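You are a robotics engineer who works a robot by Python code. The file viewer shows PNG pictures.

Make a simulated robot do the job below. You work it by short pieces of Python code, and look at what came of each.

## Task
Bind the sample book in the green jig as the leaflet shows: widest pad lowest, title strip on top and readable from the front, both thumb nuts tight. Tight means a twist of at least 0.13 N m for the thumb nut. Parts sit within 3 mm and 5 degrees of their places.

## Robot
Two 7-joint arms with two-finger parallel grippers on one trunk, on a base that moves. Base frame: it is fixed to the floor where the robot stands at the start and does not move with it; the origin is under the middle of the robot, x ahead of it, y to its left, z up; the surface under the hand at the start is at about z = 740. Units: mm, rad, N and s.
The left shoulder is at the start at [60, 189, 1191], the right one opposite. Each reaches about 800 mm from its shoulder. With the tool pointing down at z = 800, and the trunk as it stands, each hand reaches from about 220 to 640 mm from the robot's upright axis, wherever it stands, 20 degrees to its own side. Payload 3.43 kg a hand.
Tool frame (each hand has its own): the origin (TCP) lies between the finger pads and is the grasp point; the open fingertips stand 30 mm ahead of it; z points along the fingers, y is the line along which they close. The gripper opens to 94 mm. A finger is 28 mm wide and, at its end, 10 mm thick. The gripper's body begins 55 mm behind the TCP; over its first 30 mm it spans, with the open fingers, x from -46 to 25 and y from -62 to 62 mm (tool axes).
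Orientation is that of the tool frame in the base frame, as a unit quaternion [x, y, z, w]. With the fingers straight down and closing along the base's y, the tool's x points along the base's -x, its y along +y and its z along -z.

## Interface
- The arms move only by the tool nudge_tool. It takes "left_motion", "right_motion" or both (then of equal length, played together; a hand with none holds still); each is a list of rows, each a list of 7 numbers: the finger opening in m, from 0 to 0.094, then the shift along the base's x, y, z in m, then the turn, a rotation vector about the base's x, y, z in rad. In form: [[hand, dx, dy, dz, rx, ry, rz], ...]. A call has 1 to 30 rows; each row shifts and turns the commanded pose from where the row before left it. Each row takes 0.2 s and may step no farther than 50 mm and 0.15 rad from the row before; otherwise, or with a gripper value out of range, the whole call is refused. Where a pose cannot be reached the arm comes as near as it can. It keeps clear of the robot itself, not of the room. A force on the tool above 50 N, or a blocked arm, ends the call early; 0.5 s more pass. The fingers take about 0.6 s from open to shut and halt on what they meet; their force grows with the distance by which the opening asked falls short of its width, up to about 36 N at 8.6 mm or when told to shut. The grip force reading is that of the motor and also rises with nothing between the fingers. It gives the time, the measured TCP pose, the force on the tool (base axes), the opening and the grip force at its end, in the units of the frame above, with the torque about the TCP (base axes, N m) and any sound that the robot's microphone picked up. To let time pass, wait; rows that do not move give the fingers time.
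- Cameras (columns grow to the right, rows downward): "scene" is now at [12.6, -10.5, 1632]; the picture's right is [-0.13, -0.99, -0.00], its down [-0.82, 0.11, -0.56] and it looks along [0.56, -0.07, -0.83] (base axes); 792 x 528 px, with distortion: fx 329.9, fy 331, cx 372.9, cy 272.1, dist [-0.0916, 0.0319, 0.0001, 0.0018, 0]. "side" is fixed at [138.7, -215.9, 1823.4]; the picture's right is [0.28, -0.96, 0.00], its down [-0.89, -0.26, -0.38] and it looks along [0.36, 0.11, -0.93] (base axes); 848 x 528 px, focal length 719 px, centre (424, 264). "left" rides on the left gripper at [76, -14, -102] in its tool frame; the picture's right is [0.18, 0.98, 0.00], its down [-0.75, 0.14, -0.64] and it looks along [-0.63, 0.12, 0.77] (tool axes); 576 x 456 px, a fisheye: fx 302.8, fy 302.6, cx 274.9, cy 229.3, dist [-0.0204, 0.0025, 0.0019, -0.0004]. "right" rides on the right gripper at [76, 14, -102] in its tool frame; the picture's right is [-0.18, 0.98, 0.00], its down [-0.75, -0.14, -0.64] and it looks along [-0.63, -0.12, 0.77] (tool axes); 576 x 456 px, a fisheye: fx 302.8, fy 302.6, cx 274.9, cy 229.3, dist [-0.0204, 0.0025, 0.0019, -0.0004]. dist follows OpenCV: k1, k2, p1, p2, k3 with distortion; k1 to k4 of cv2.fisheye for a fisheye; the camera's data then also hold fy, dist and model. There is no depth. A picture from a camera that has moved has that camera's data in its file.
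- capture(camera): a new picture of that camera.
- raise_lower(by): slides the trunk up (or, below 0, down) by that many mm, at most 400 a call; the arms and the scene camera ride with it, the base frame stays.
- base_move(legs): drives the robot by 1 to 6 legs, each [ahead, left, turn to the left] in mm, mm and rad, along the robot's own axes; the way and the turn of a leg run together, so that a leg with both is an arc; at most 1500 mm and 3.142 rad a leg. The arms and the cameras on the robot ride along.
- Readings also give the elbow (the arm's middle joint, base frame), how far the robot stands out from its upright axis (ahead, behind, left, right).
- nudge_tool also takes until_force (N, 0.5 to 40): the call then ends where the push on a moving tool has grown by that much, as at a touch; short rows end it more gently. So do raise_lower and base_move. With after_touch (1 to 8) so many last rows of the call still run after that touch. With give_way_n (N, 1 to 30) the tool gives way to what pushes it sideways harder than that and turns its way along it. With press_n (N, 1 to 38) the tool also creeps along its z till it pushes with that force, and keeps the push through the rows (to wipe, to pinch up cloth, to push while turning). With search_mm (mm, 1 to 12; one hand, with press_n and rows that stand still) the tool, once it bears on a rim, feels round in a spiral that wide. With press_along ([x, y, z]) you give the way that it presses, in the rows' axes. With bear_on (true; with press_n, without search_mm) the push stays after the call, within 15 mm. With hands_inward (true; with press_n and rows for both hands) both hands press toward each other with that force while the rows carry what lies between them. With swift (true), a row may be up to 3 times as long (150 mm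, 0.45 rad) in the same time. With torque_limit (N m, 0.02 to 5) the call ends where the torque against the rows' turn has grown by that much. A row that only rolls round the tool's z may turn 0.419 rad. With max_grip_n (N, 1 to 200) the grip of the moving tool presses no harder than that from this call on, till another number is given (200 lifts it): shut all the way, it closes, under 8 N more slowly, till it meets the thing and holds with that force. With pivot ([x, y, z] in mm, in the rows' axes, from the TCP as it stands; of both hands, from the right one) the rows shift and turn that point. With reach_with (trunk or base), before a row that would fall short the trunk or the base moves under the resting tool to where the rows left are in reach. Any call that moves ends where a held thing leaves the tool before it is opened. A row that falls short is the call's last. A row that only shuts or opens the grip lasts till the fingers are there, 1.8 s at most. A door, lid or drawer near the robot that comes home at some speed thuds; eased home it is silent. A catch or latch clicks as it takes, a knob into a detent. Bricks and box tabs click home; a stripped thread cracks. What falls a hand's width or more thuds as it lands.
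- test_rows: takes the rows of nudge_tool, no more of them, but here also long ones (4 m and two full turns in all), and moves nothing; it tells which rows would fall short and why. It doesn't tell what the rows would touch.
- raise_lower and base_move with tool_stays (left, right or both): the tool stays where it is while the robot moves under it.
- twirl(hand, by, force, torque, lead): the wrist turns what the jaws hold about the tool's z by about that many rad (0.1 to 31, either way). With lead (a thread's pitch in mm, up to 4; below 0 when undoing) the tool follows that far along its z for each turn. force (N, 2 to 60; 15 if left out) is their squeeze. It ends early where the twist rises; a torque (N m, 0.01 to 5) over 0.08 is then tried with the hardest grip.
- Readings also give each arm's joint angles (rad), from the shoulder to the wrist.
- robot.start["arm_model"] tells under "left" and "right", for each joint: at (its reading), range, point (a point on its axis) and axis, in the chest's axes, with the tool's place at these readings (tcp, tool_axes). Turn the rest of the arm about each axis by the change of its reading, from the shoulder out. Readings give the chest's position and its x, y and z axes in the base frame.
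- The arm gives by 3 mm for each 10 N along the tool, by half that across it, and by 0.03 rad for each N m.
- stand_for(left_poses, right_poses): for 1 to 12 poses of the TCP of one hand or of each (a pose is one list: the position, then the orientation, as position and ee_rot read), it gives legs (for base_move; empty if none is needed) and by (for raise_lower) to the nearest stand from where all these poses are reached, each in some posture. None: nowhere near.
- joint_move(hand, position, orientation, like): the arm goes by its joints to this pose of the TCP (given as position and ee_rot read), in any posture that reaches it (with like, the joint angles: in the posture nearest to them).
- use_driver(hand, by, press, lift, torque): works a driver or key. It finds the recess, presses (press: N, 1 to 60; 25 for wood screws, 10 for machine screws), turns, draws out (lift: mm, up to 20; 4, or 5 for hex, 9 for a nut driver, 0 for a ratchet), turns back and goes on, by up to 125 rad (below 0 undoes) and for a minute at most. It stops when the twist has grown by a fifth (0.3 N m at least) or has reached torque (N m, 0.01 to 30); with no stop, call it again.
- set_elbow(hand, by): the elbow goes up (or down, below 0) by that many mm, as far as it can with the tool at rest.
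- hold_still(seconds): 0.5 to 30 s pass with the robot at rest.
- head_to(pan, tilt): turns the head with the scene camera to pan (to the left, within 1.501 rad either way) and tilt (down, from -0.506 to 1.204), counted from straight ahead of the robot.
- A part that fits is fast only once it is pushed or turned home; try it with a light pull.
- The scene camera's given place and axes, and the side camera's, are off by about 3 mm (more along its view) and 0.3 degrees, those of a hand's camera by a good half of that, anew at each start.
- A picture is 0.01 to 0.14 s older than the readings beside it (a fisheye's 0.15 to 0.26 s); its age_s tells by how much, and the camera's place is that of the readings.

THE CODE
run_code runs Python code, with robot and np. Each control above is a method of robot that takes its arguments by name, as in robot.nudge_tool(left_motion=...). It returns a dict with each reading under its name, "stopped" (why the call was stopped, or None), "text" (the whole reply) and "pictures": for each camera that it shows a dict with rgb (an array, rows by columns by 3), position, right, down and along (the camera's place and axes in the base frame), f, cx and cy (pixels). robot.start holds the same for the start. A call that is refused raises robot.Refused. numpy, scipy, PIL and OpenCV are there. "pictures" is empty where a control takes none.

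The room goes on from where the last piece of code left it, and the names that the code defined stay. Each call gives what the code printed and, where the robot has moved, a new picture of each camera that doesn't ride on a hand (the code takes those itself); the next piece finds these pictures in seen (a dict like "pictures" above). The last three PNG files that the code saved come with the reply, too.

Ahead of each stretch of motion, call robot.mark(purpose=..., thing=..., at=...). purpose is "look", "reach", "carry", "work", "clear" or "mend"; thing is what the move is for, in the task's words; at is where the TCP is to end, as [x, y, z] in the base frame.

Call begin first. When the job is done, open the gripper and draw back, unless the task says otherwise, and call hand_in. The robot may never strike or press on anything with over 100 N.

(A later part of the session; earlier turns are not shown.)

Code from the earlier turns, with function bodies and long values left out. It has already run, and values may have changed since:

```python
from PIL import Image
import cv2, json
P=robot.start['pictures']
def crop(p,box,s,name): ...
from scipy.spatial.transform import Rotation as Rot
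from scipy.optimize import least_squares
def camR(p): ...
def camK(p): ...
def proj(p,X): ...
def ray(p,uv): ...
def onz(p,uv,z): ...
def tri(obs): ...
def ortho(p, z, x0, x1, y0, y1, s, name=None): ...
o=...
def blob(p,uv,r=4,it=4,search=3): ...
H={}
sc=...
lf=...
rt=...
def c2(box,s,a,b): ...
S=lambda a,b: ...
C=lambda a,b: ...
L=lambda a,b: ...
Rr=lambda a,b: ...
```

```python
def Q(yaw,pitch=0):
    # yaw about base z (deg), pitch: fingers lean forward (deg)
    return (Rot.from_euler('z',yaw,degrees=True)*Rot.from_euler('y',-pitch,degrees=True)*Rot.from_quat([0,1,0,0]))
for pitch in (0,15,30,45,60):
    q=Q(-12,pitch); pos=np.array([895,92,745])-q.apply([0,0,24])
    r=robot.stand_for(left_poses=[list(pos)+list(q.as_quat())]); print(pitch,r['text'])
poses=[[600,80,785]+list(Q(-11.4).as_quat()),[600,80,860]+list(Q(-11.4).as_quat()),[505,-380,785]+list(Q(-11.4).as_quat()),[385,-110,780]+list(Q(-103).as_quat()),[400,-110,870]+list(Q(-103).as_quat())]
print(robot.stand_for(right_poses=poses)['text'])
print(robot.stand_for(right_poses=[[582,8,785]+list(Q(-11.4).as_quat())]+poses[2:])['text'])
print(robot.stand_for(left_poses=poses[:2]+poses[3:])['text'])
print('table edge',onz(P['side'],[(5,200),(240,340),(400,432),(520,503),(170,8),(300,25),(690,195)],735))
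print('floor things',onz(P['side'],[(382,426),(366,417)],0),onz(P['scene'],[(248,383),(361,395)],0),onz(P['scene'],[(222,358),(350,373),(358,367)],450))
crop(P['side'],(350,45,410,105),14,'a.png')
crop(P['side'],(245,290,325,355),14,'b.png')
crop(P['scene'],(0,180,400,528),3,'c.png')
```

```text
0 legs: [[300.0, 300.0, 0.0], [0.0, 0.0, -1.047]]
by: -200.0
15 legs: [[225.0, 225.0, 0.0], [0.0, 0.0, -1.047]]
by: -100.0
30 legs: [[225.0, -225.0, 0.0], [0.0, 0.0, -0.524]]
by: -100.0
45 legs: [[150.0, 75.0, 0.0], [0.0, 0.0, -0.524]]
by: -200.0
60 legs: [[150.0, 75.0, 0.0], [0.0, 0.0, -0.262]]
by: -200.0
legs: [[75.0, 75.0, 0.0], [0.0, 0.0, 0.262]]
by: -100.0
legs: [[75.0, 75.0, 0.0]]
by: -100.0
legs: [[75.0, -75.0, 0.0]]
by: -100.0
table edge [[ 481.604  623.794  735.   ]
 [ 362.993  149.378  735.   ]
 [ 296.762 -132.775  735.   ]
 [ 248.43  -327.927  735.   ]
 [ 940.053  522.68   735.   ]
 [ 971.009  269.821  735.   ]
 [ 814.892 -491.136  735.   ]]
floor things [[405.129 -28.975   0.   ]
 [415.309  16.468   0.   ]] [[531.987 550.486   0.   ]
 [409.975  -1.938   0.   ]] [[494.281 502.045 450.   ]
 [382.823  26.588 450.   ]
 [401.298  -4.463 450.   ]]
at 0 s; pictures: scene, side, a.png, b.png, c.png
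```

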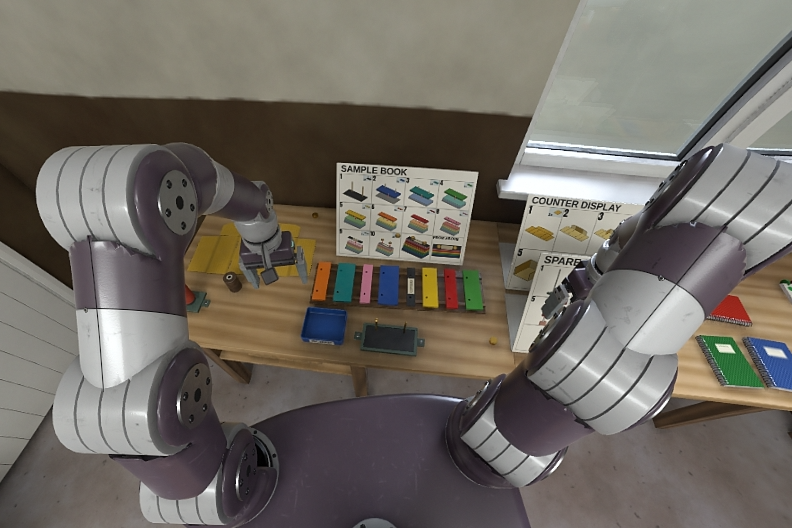

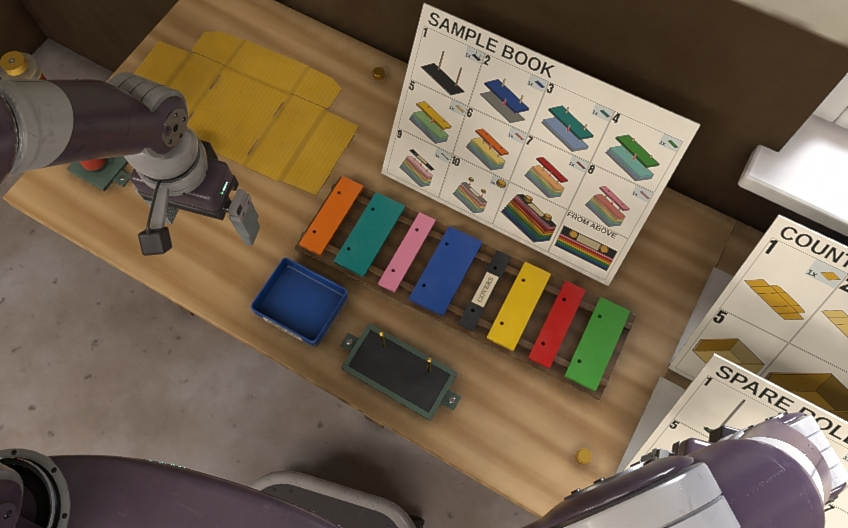

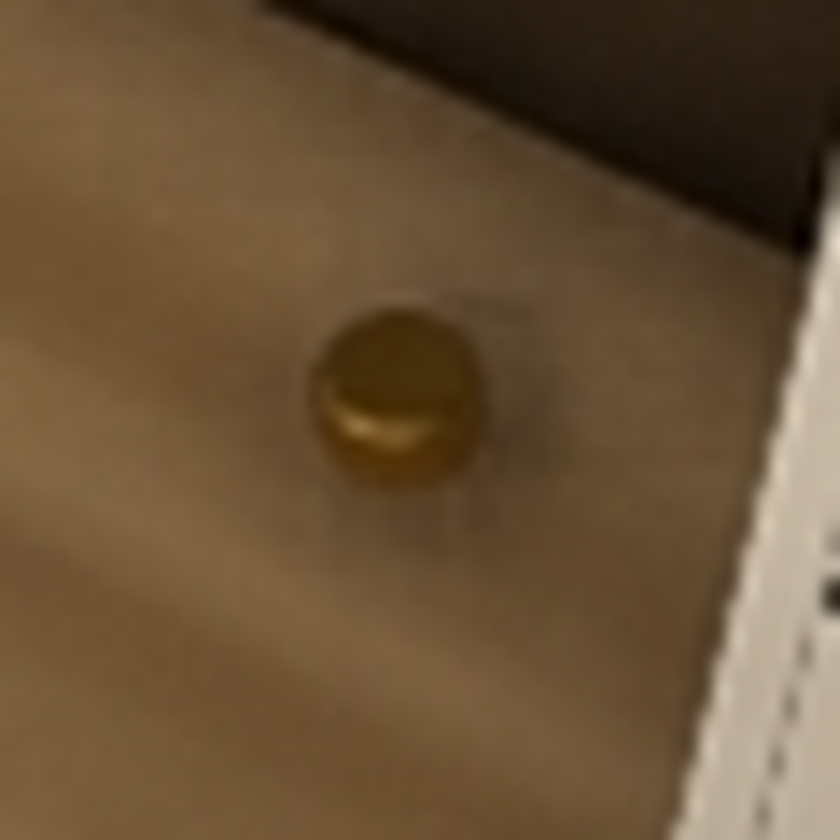

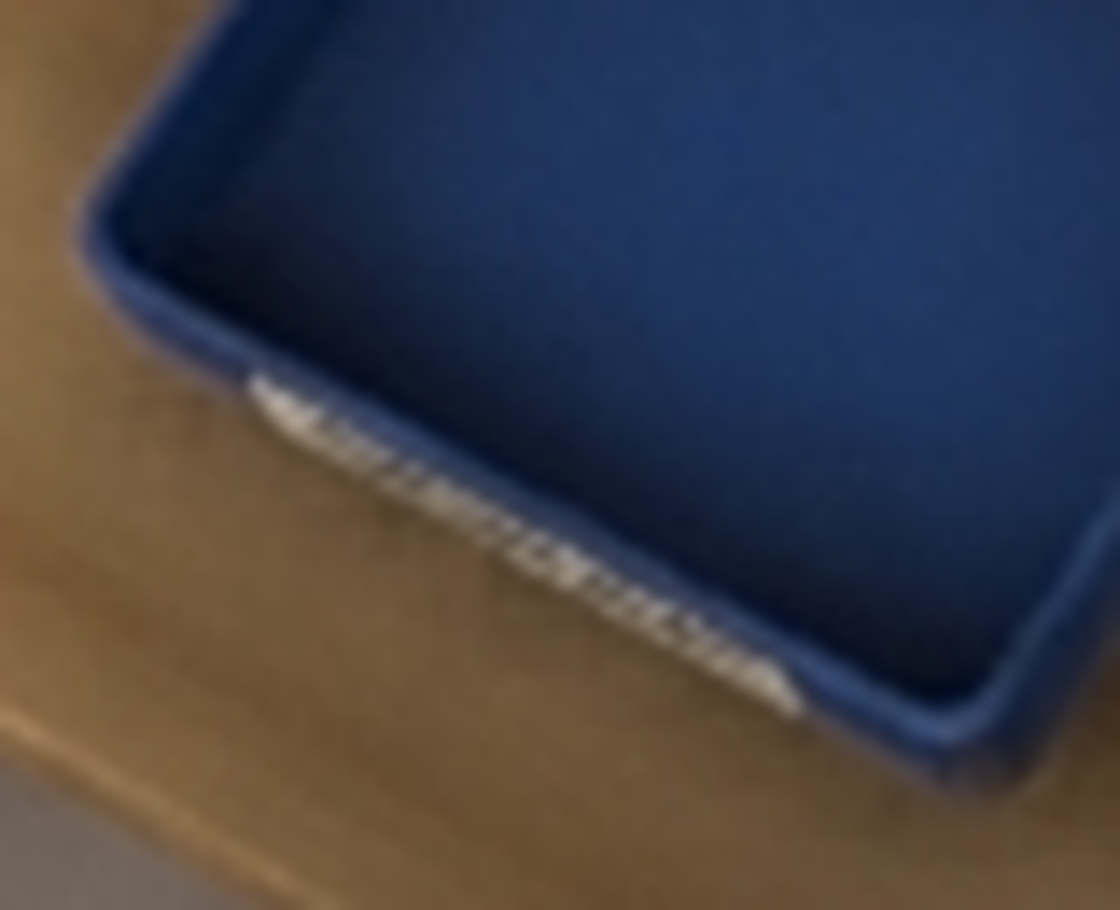

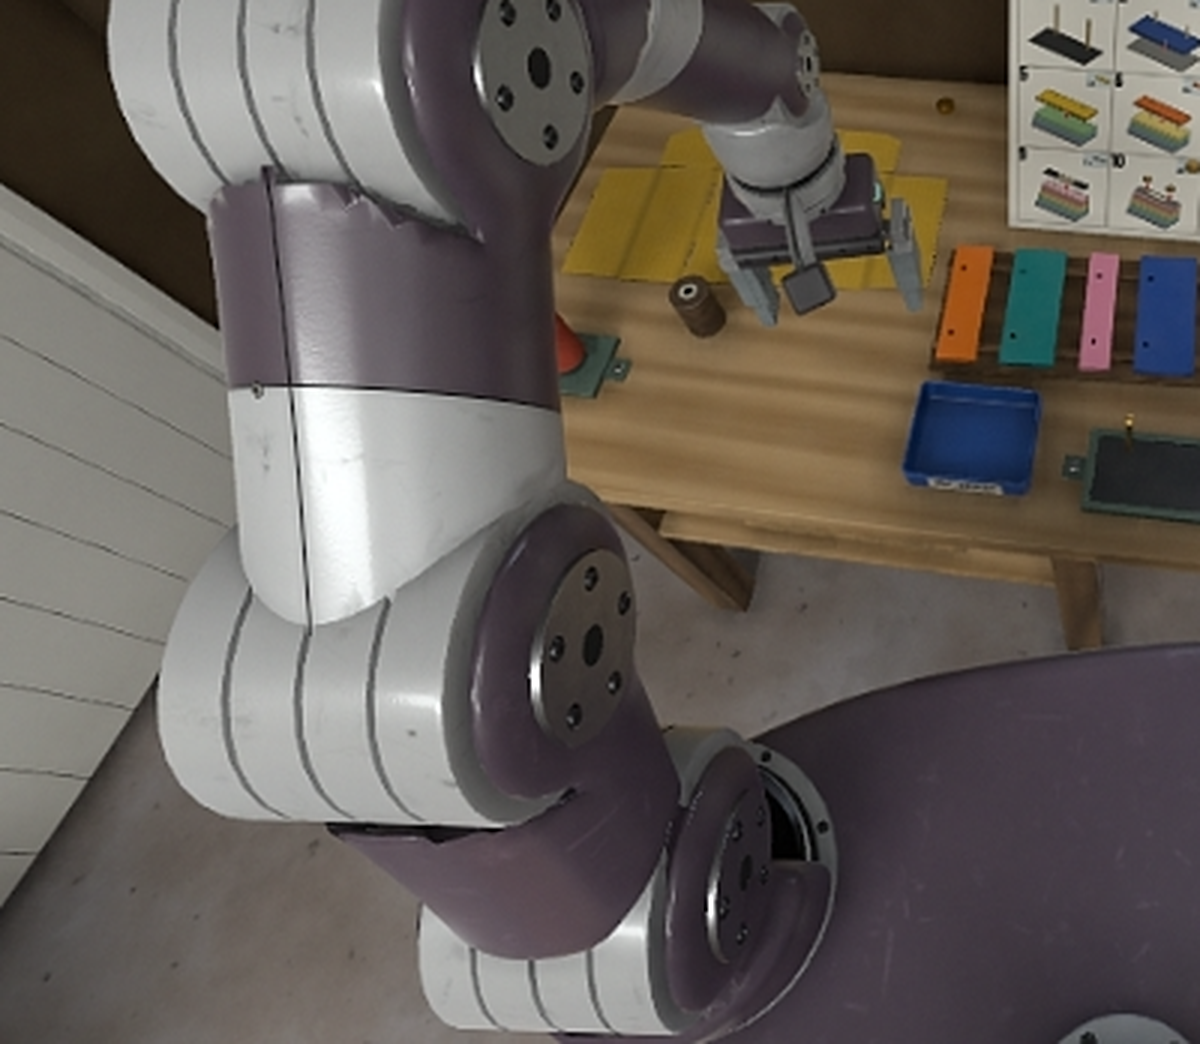

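```python
d=ray(P['right'],[(430,18)])[0]; 
for x in (225,235,245): print('base front',P['right']['position']+d*(x-P['right']['position'][0])/d[0])
print('corner',tri([(P['right'],(474,2)),(P['side'],(252,486))]))
print('spare leaflet',tri([(P['side'],(716,355)),(P['scene'],(541,253))]),tri([(P['scene'],(513,351)),Rr(597,168)]))
print('roll top',tri([(P['side'],(15,62)),L(1033,662)]),'brown',onz(P['scene'],[(235,287)],735))
# general bundle adjustment
PIC={'s_'+k:dict(v,cam=k) for k,v in P.items()}
OBS=[]  # (pic, point, uv, sigma)
for k,v in H.items():
    for c,uv in v.items():
        if c=='right' and k in (('teal',1),('pink',1)): continue
        OBS.append(('s_'+c,k,uv,0.25 if c!='right' else 0.6))
for n,l in {'PL':[S(494,608),C(432,848),L(208,119),Rr(1082,324)],'PR':[S(662,699),C(580,862),L(110,97),Rr(1020,305)],'PLb':[S(504,653),C(434,903),L(256,103),Rr(1036,286)],'PRb':[S(664,741),C(571,914),L(166,82),Rr(973,267)]}.items():
    for c,(p,uv) in zip(('side','scene','left','right'),l): OBS.append(('s_'+c,n,np.array(uv),1.0))
OBS+= [('s_side','nut1',np.array(S(1204,1037)[1]),.6),('s_scene','nut1',np.array(C(1016,951)[1]),.6),('s_right','nut1',np.array(c2((300,0),5,177,536)),.6),
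 ('s_side','nut2',np.array(c2((350,45),14,398,378)),.6),('s_scene','nut2',np.array(C(125,321)[1]),.6)]
def corr(p,c):
    q=dict(p); R0=camR(p); R1=Rot.from_rotvec(c[3:]).as_matrix()@R0
    q['position']=p['position']+c[:3]@R0; q['right'],q['down'],q['along']=R1; return q
CAL={k:np.zeros(6) for k in P}; PT={}; PN={}
SIG={'side':[3,3,5,.005,.005,.005],'scene':[3,3,5,.005,.005,.005],'left':[1.7,1.7,2.5,.003,.003,.003],'right':[1.7,1.7,2.5,.003,.003,.003]}
PSIG=np.array([.3,.3,.3,.0015,.0015,.0015])
pads=['blue','teal','green','yellow','orange','red','pink','title']
def extra(pt):
    r=[]
    zs=[pt[k,i][2] for k in pads[:7] for i in (0,1)]; r+=list((np.array(zs)-np.mean(zs))/.15)
    ds=[np.linalg.norm(pt[k,0]-pt[k,1]) for k in pads]+[np.linalg.norm(pt['PL']-pt['PR'])]; r+=list((np.array(ds)-80)/.1)
    r+=[(pt['title',0][2]-pt['title',1][2])/.1,(pt['PL'][2]-pt['PR'][2])/.1,(pt['PLb'][2]-pt['PRb'][2])/.1]
    r+=list((pt['PL']-pt['PLb'])[:2]/.1)+list((pt['PR']-pt['PRb'])[:2]/.1)
    return r
def cp(n): return corr(PIC[n],CAL[PIC[n]['cam']]+PN.get(n,0))
def BA(show=True):
    names=list(dict.fromkeys(o[1] for o in OBS)); pics=list(dict.fromkeys(o[0] for o in OBS)); cams=list(CAL)
    for n in names:
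        if n not in PT: PT[n]=tri([(cp(o[0]),o[2]) for o in OBS if o[1]==n])[0]
    x0=np.r_[np.concatenate([CAL[c] for c in cams]),np.concatenate([PN.get(p,np.zeros(6)) for p in pics]),np.concatenate([PT[n] for n in names])]
    by={p:[o for o in OBS if o[0]==p] for p in pics}
    def un(x):
        a=6*len(cams); b=a+6*len(pics)
        return dict(zip(cams,x[:a].reshape(-1,6))),dict(zip(pics,x[a:b].reshape(-1,6))),dict(zip(names,x[b:].reshape(-1,3)))
    def f(x):
        cal,pn,pt=un(x); r=[cal[c]/SIG[c] for c in cams]+[pn[p]/PSIG*(10 if PIC[p]['cam']=='side' else 1) for p in pics]
        for p in pics:
            q=corr(PIC[p],cal[PIC[p]['cam']]+pn[p]); l=by[p]
            r.append(((proj(q,[pt[o[1]] for o in l])-[o[2] for o in l])/np.array([o[3] for o in l])[:,None]).ravel())
        return np.concatenate(r+[extra(pt)])
    s=least_squares(f,x0,loss='soft_l1',f_scale=2,x_scale='jac',max_nfev=25); cal,pn,pt=un(s.x); CAL.update(cal);PN.update(pn);PT.update(pt)
    if show:
        for c in cams: print(c,CAL[c][:3],CAL[c][3:]*1000)
        for p in pics: print(p,PN[p][:3],PN[p][3:]*1000,'rms',np.sqrt(np.mean((proj(cp(p),[PT[o[1]] for o in by[p]])-[o[2] for o in by[p]])**2)).round(2))
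        for n in names: print(n,PT[n])
BA()
```

```text
base front [225.    -54.607 367.679]
base front [ 235.     196.206 -117.052]
base front [ 245.     447.019 -601.782]
corner (array([166.218, 163.495, 271.247]), [np.float64(7.177020199793971), np.float64(7.17702019979399)])
spare leaflet (array([ 449.377, -488.1  ,  990.244]), [np.float64(1.793303911807033), np.float64(1.7933039118070295)]) (array([ 291.091, -440.574,  756.702]), [np.float64(3.919268506132079), np.float64(3.9192685061320893)])
roll top (array([ 583.868,  496.809, 1018.676]), [np.float64(2.5483051151109595), np.float64(2.5483051151109724)]) brown [[615.603 364.142 735.   ]]
scene [-0.524 -0.933  4.481] [-2.455 -1.199 -0.961]
right [-0.389 -0.798 -0.093] [0.179 0.505 1.926]
left [ 0.088  0.695 -1.627] [-0.123 -0.384  0.251]
side [-0.101 -0.009  2.886] [ 2.512  2.001 -1.023]
s_side [-0. -0.  0.] [ 0.002  0.002 -0.001] rms 0.23
s_scene [-0.005 -0.009  0.015] [-0.215 -0.107 -0.086] rms 0.2
s_left [ 0.003  0.021 -0.022] [-0.031 -0.096  0.063] rms 0.25
s_right [-0.012 -0.024 -0.001] [0.045 0.126 0.464] rms 0.33
('orange', 0) [636.938  78.424 761.284]
('orange', 1) [558.513  94.252 761.278]
('teal', 0) [623.698  15.293 761.275]
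('teal', 1) [545.309  31.247 761.284]
('pink', 0) [607.634 -64.518 761.287]
('pink', 1) [529.205 -48.692 761.273]
('blue', 0) [ 596.881 -118.181  761.302]
('blue', 1) [ 518.511 -102.157  761.273]
('title', 0) [ 579.935 -202.345  756.756]
('title', 1) [ 501.517 -186.514  756.757]
('yellow', 0) [ 570.381 -250.467  761.276]
('yellow', 1) [ 491.948 -234.701  761.266]
('red', 0) [ 556.745 -318.676  761.284]
('red', 1) [ 478.367 -302.655  761.28 ]
('green', 0) [ 544.921 -377.183  761.283]
('green', 1) [ 466.499 -361.363  761.283]
PL [410.43  -69.691 817.818]
PR [ 391.595 -147.447  817.818]
PLb [410.43  -69.689 749.996]
PRb [ 391.595 -147.449  749.996]
nut1 [ 333.311 -397.429  751.529]
nut2 [893.072  91.752 751.799]
at 0 s; pictures: none, as the robot has not moved
```

```python
def samp(p,X):
    uv=proj(p,X.reshape(-1,3)).astype(np.float32).reshape(X.shape[0],-1,2)
    return cv2.remap(p['rgb'].astype(np.float32),uv[...,0],uv[...,1],cv2.INTER_CUBIC)
def frame(k):
    a,b=(PT[k,0],PT[k,1]) if k!='jig' else (PT['PR'],PT['PL'])
    u=a-b;u[2]=0;u/=np.linalg.norm(u); return (a+b)/2,u,np.cross([0,0,1],u)
W={}
for k in pads:
    c,u,v=frame(k); ts=np.arange(-60,22,.1); ls=np.arange(-35,35,1.) if k!='title' else np.r_[np.arange(-45,-33),np.arange(33,45),np.arange(58,66),np.arange(-66,-58)]
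    im=samp(cp('s_side'),c+ts[:,None,None]*v+ls[None,:,None]*u).mean(1); g=np.linalg.norm(np.gradient(im,axis=0),axis=1)
    m=ts>5; hi=ts[m][g[m].argmax()]; w0=58-4.8*pads.index(k); m=abs(ts-(12-w0))<6; lo=ts[m][g[m].argmax()]
    W[k]=(hi,lo); print(k,c,np.degrees(np.arctan2(u[1],u[0])).round(2),round(hi,1),round(lo,1),'w',round(hi-lo,1),'t',(c@frame('blue')[2]+np.array([hi,lo])).round(1))
c,u,v=frame('jig'); print(c,np.degrees(np.arctan2(u[1],u[0])))
def view(p,c,up,z,hw,hh,s):
    up=np.array(up,float); rt=np.cross(up,[0,0,1]); a=np.arange(-hh,hh,1/s); b=np.arange(-hw,hw,1/s)
    X=np.array([c[0],c[1],z])-a[:,None,None]*up+b[None,:,None]*rt
    return np.clip(samp(p,X),0,255).astype(np.uint8)
c,u,v=frame('title')
Image.fromarray(np.vstack([view(cp(n),c,v,c[2],85,30,7) for n in ('s_side','s_left')])).save('a.png')
c,u,v=frame('jig')
Image.fromarray(np.vstack([view(cp(n),c-15*v,v,750,110,50,4) for n in ('s_side','s_left','s_right')])).save('b.png')
```

```text
blue [ 557.696 -110.169  761.287] -11.56 11.4 -49.0 w 60.4 t [ 15.2 -45.2]
teal [584.504  23.27  761.28 ] -11.5 11.3 -44.4 w 55.7 t [151.2  95.5]
green [ 505.71  -369.273  761.283] -11.41 11.2 -39.2 w 50.4 t [-249.3 -299.7]
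yellow [ 531.165 -242.584  761.271] -11.37 11.4 -34.3 w 45.7 t [-119.9 -165.6]
orange [597.726  86.338 761.281] -11.41 10.9 -29.5 w 40.4 t [215.2 174.8]
red [ 517.556 -310.665  761.282] -11.55 11.0 -24.5 w 35.5 t [-189.7 -225.2]
pink [568.419 -56.605 761.28 ] -11.41 11.2 -19.5 w 30.7 t [69.6 38.9]
title [ 540.726 -194.429  756.756] -11.41 10.7 -14.4 w 25.1 t [-71.5 -96.6]
[ 401.013 -108.569  817.818] -103.61689101575178
at 0 s; pictures: a.png, b.png
```

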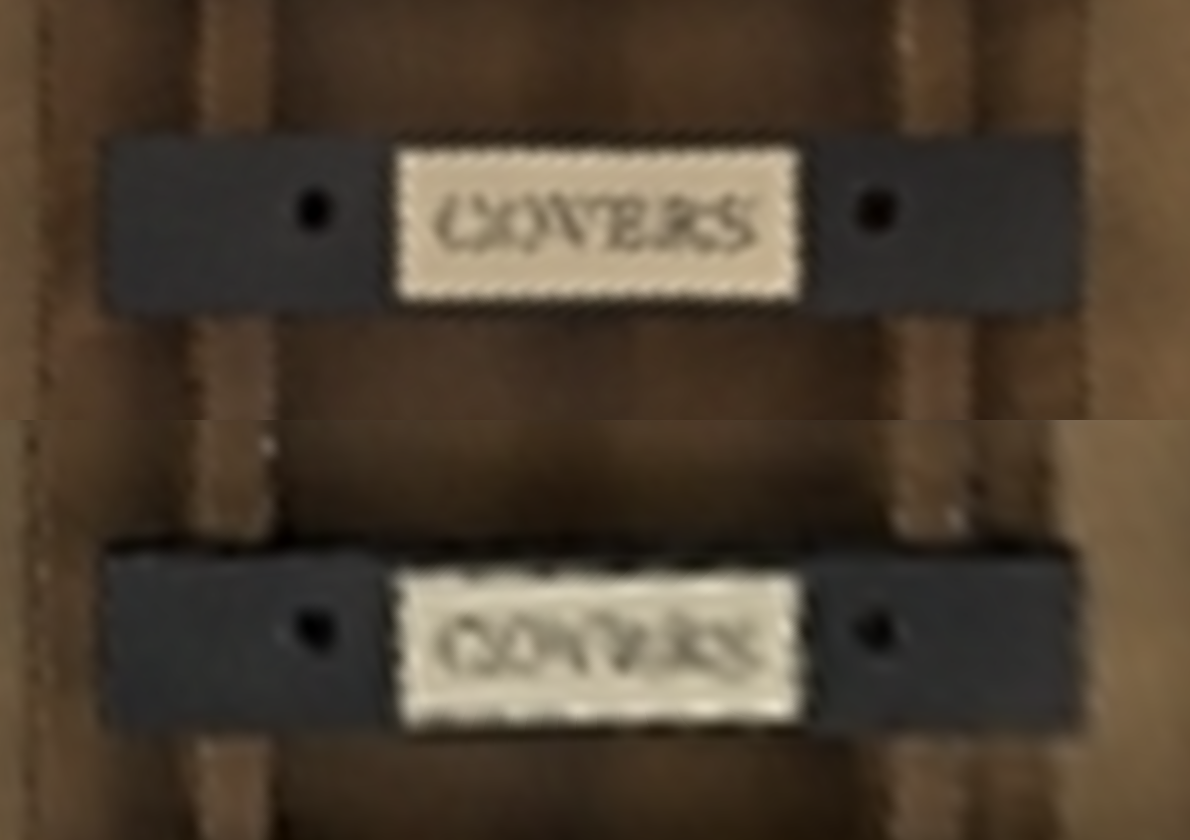

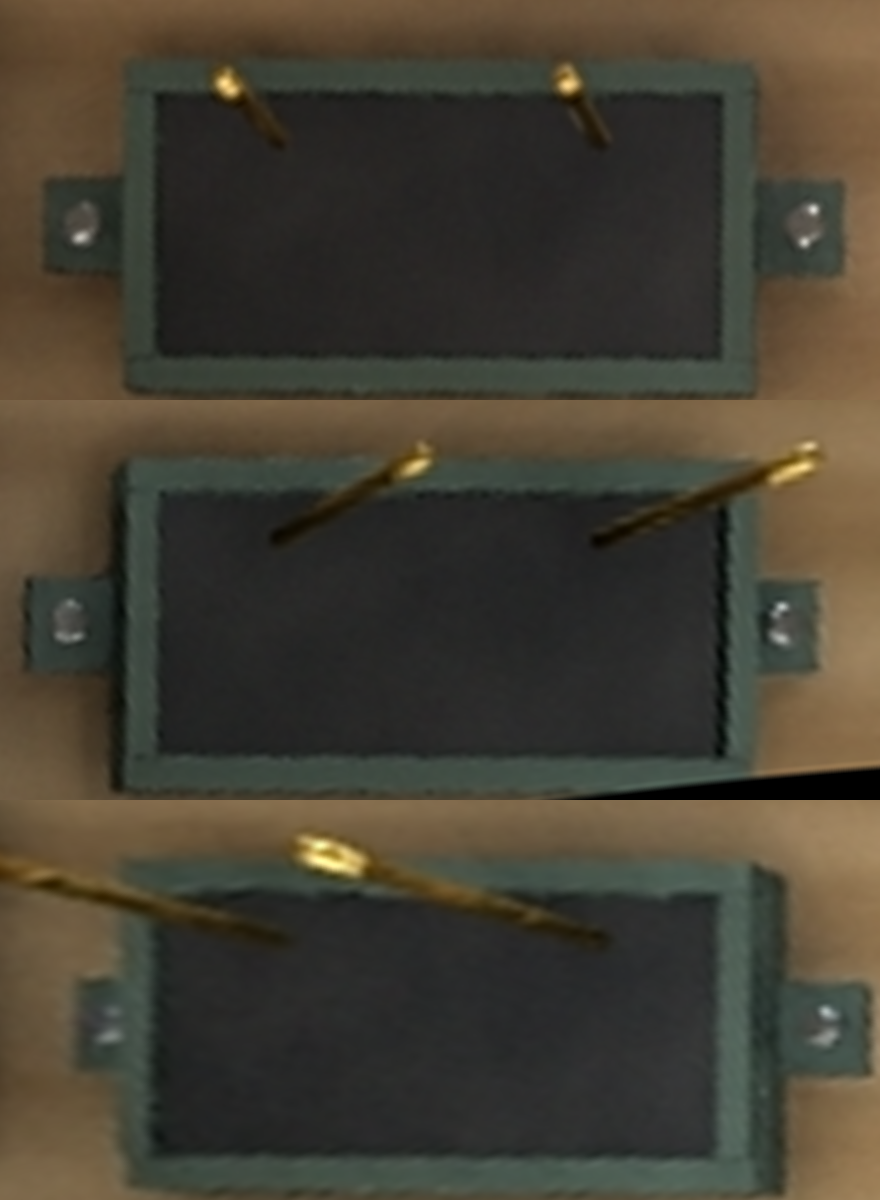

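```python
robot.mark(purpose='reach',thing='pads on the rack',at=[228,-465,935])
r=robot.base_move(legs=[[101.6,89.4,-0.349]]); print(r['text'])
if not r['stopped']:
    r=robot.raise_lower(by=-90); print(r['text'])
cur=r
for h in ('left','right'):
    p=robot.capture(camera=h)['pictures'][h]; PIC['b_'+h]=dict(p,cam=h); crop(p,(0,0,576,456),2,h+'.png')
```

```text
time: 1.9
left_position: [566.4, 57.2, 1054.3]
left_ee_rot: [0.172, 0.985, 0.001, -0.002]
left_contact_force: [-0.8, 0.5, -1.2]
left_torque: [-0.02, -0.01, 0.03]
left_width: 94.0
left_grasp_force: 0.1
left_joint angles: [-0.127, 0.319, 0.335, 1.799, -0.002, 0.691, 0.129]
left_elbow: [389.1, 148.3, 1445.1]
right_position: [224.0, -464.6, 1036.2]
right_ee_rot: [0.172, 0.985, 0.002, -0.001]
right_contact_force: [0.4, 0.1, 0.6]
right_torque: [-0.05, 0.0, 0.02]
right_width: 93.9
right_grasp_force: 0.1
right_joint angles: [0.892, 0.244, 0.487, 1.778, -0.002, 0.632, -0.892]
right_elbow: [159.0, -287.4, 1438.8]
trunk travel left (down, up): [-763.0, 227.0]
robot x, y, heading: [113.6, 72.0, -0.347]
stands out: [478.0, 265.0, 262.0, 530.0]
chest position: [115.2, 70.7, 1190.3]
chest axes: [[0.9407, -0.3391, -0.0019], [0.3391, 0.9407, 0.0006], [0.0016, -0.0012, 1.0]]
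head pan, tilt: [-0.127, 0.974]
time: 3.6
left_position: [565.8, 57.5, 964.7]
left_ee_rot: [0.172, 0.985, 0.001, -0.001]
left_contact_force: [0.1, -0.6, 0.6]
left_torque: [-0.05, -0.01, 0.0]
left_width: 94.0
left_grasp_force: 0.1
left_joint angles: [-0.127, 0.318, 0.337, 1.796, -0.002, 0.691, 0.127]
left_elbow: [386.7, 148.8, 1353.8]
right_position: [223.2, -467.0, 945.3]
right_ee_rot: [0.172, 0.985, 0.002, 0.0]
right_contact_force: [0.4, -0.6, -0.1]
right_torque: [0.01, -0.03, 0.0]
right_width: 93.9
right_grasp_force: 0.1
right_joint angles: [0.892, 0.243, 0.489, 1.777, 0.0, 0.635, -0.892]
right_elbow: [160.3, -287.0, 1347.5]
trunk travel left (down, up): [-673.0, 317.0]
robot x, y, heading: [113.5, 72.0, -0.347]
stands out: [478.0, 265.0, 261.0, 530.0]
chest position: [113.8, 69.3, 1100.0]
chest axes: [[0.9408, -0.3391, -0.0009], [0.3391, 0.9408, 0.0008], [0.0006, -0.0011, 1.0]]
head pan, tilt: [-0.127, 0.974]
at 4 s; pictures: scene, side, left.png, right.png
```

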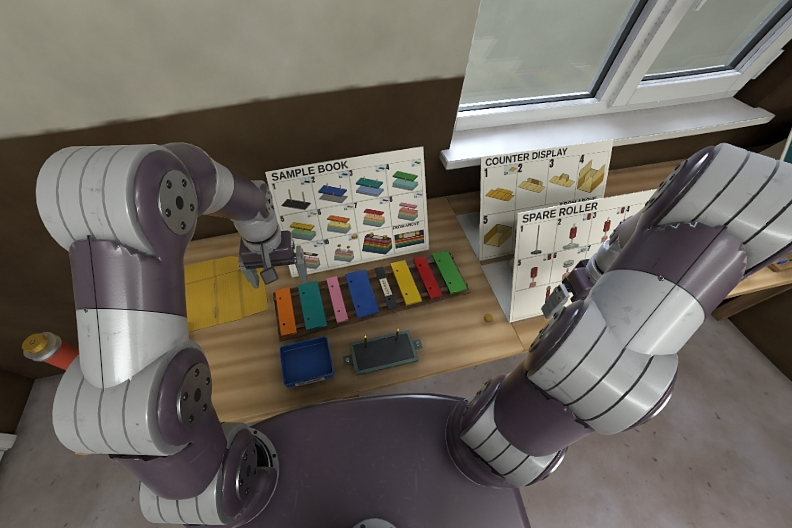

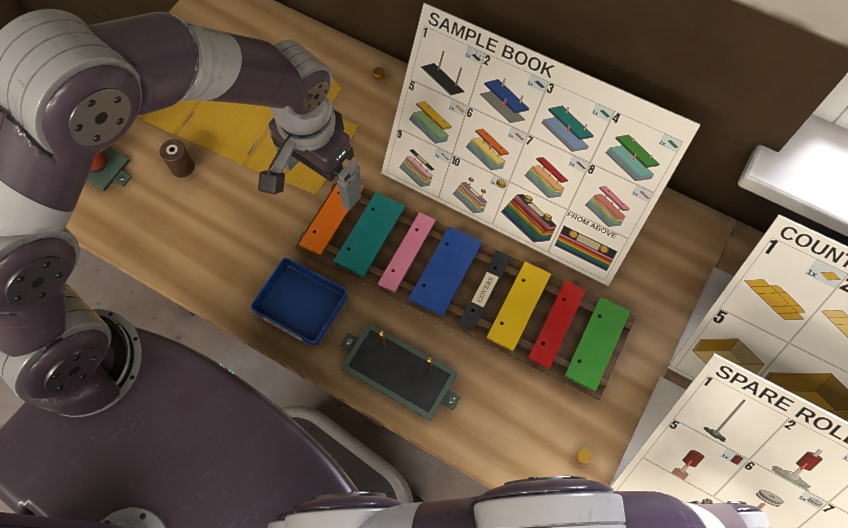

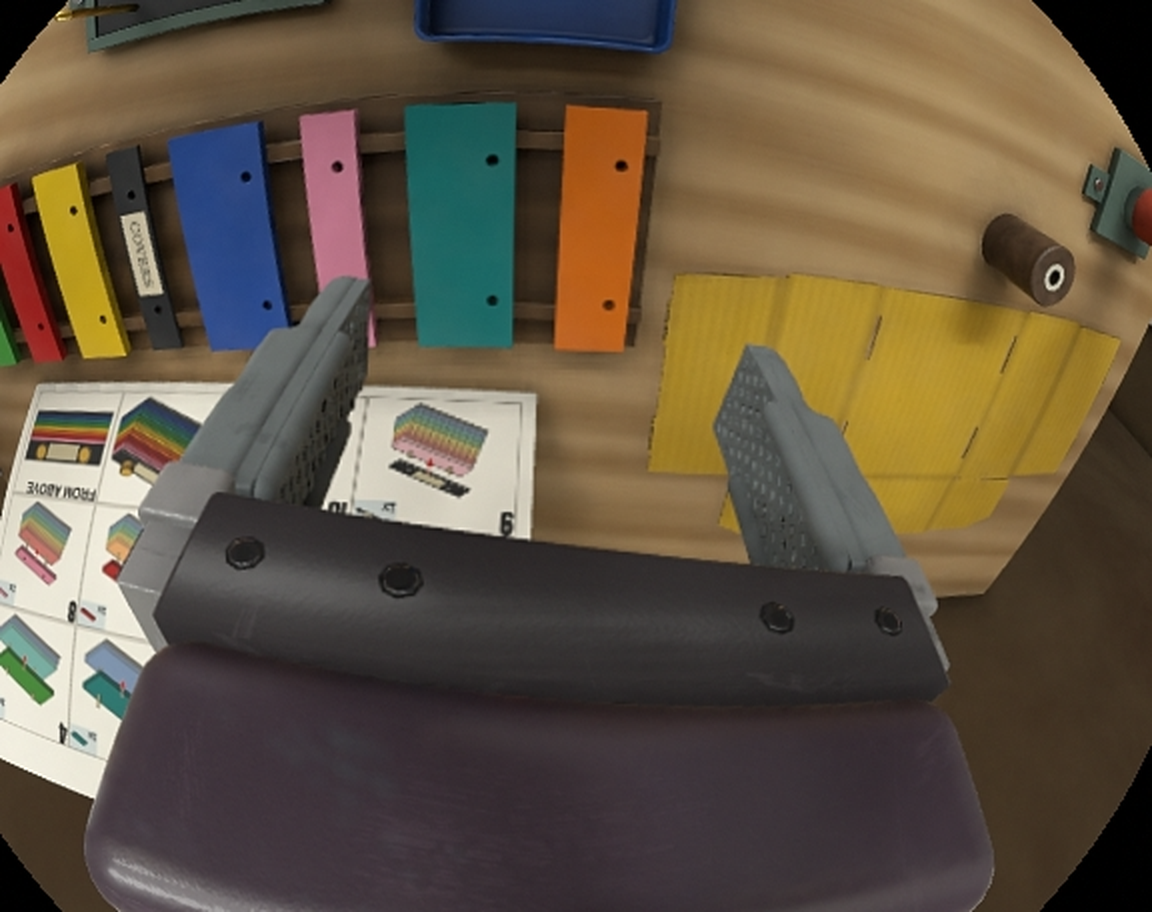

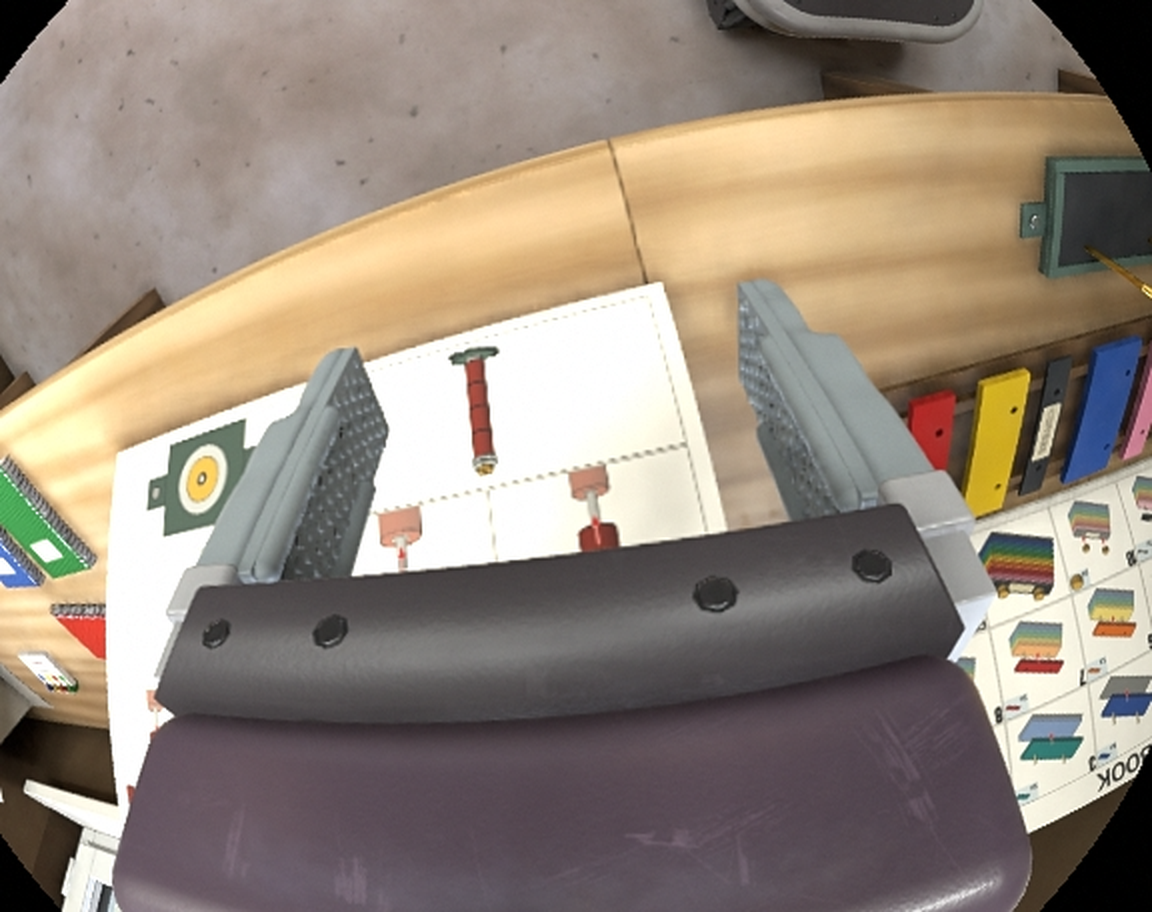

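```python
PIC['b_scene']=dict(seen['scene'],cam='scene')
CMD={h:[np.array(cur[h+'_position'],float),Q(-19.85),94.] for h in ('left','right')}
CMD['right'][0]=np.array([223.6,-465.8,945.7]); CMD['left'][0]=np.array([566.1,57.3,964.5])
from scipy.spatial.transform import Slerp
def plan(h,pts,R1=None,w=None,step=35,n=None,rwin=(0,1),wwin=(0,1),rnd=30,astep=.13):
    p0,R0,w0=CMD[h]; R1=R0 if R1 is None else R1; w=w0 if w is None else w
    pts=[p0]+[np.array(p,float) for p in np.atleast_2d(pts)]; path=[pts[0]]
    for a,b,c in zip(pts,pts[1:],pts[2:]):
        l1,l2=np.linalg.norm(b-a),np.linalg.norm(c-b); s=b+(a-b)/l1*min(rnd,l1/2); e=b+(c-b)/l2*min(rnd,l2/2)
        path+=[(1-t)**2*s+2*t*(1-t)*b+t*t*e for t in np.linspace(0,1,12)]
    path=np.array(path+[pts[-1]]); L=np.r_[0,np.cumsum(np.linalg.norm(np.diff(path,axis=0),axis=1)+1e-9)]
    rv=(R1*R0.inv()).as_rotvec(); m=n or 1
    while True:
        v=np.ones(m)
        if m>=4: v[0]=v[-1]=.5
        s=np.r_[0,np.cumsum(v)]/v.sum(); fr=np.clip((s-rwin[0])/(rwin[1]-rwin[0]),0,1)
        if n or (np.diff(s).max()*L[-1]<=step and np.diff(fr).max()*np.linalg.norm(rv)<=astep): break
        m+=1
    X=np.array([np.interp(s*L[-1],L,path[:,i]) for i in range(3)]).T; fw=np.clip((s-wwin[0])/(wwin[1]-wwin[0]),0,1)
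    k=max(1,int(abs(w-w0)/4)); fw=np.ceil(fw*k-1e-9)/k
    rows=[[float(w0+(w-w0)*fw[i+1])/1000]+[float(x) for x in (X[i+1]-X[i])/1000]+[float(x) for x in rv*(fr[i+1]-fr[i])] for i in range(m)]
    return rows,[pts[-1],R1,w]
LOG=[]
def ypr(R): 
    return (R*Rot.from_quat([0,1,0,0]).inv()).as_euler('ZYX',degrees=True)
def rep(r,h):
    print(h,'t',r['time'],'stop',r['stopped'],'pos',np.array(r[h+'_position']),'cmd',CMD[h][0].round(1),'ypr',ypr(Rot.from_quat(r[h+'_ee_rot'])).round(2),'F',r[h+'_contact_force'],'T',r[h+'_torque'],'w',r[h+'_width'],'g',r[h+'_grasp_force'],'chest',r['chest position'][2])
    for l in r['text'].split('\n'):
        if not l.startswith(('time','left_','right_','trunk','robot x','stands','chest','head')): print('   >>',l)
def go(plans,**kw):
    global cur
    r=robot.nudge_tool(**{h+'_motion':p[0] for h,p in plans.items()},**kw); cur=r
    for h,p in plans.items():
        CMD[h]=list(p[1])
        if r['stopped']: CMD[h][0]=np.array(r[h+'_position'],float)
        rep(r,h); LOG.append((h,CMD[h][0].copy(),CMD[h][1],{k:v for k,v in r.items() if k!='pictures'}))
    return r
def snap(h,name,save=True):
    r=robot.capture(camera=h); p=r['pictures'][h]; PIC[name]=dict(p,cam=h)
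    if h in CMD: PIC[name].update(cmd=(CMD[h][0].copy(),CMD[h][1]),read={k:v for k,v in cur.items() if k!='pictures'})
    if save: crop(p,(0,0,p['rgb'].shape[1],p['rgb'].shape[0] if h not in CMD else 330),2.4 if h in CMD else 1.5,name+'.png')
    return p
pr=plan('right',[[260,-400,940],[440,-210,885]],Q(-14),78,n=11)
pl=plan('left',[[600,230,965],[690,275,950]],Q(-10,30),70,n=11)
print(robot.test_rows(left_motion=pl[0],right_motion=pr[0])['text'])
robot.mark(purpose='reach',thing='blue pad',at=[554,-129,784])
r=go({'left':pl,'right':pr}); print(r['pictures'].keys())
snap('right','r1'); snap('left','l1');
```

```text
every row is in reach
left t 7.1 stop None pos [688.3 274.  950.7] cmd [690. 275. 950.] ypr [ -9.73 -29.89  -0.01] F [-0.4, 0.6, 0.8] T [-0.01, -0.01, -0.03] w 70.2 g 0.1 chest 1099.8
   >> left joints allow a turn about the tool's z of: [2.269, -4.887]
   >> right joints allow a turn about the tool's z of: [2.967, -2.967]
right t 7.1 stop None pos [ 439.6 -208.   886.1] cmd [ 440. -210.  885.] ypr [-13.89  -0.11   0.01] F [0.1, 0.4, 0.5] T [-0.04, -0.01, 0.02] w 77.8 g 0.1 chest 1099.8
   >> left joints allow a turn about the tool's z of: [2.269, -4.887]
   >> right joints allow a turn about the tool's z of: [2.967, -2.967]
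dict_keys([])
at 7 s; pictures: scene, side, r1.png, l1.png
```

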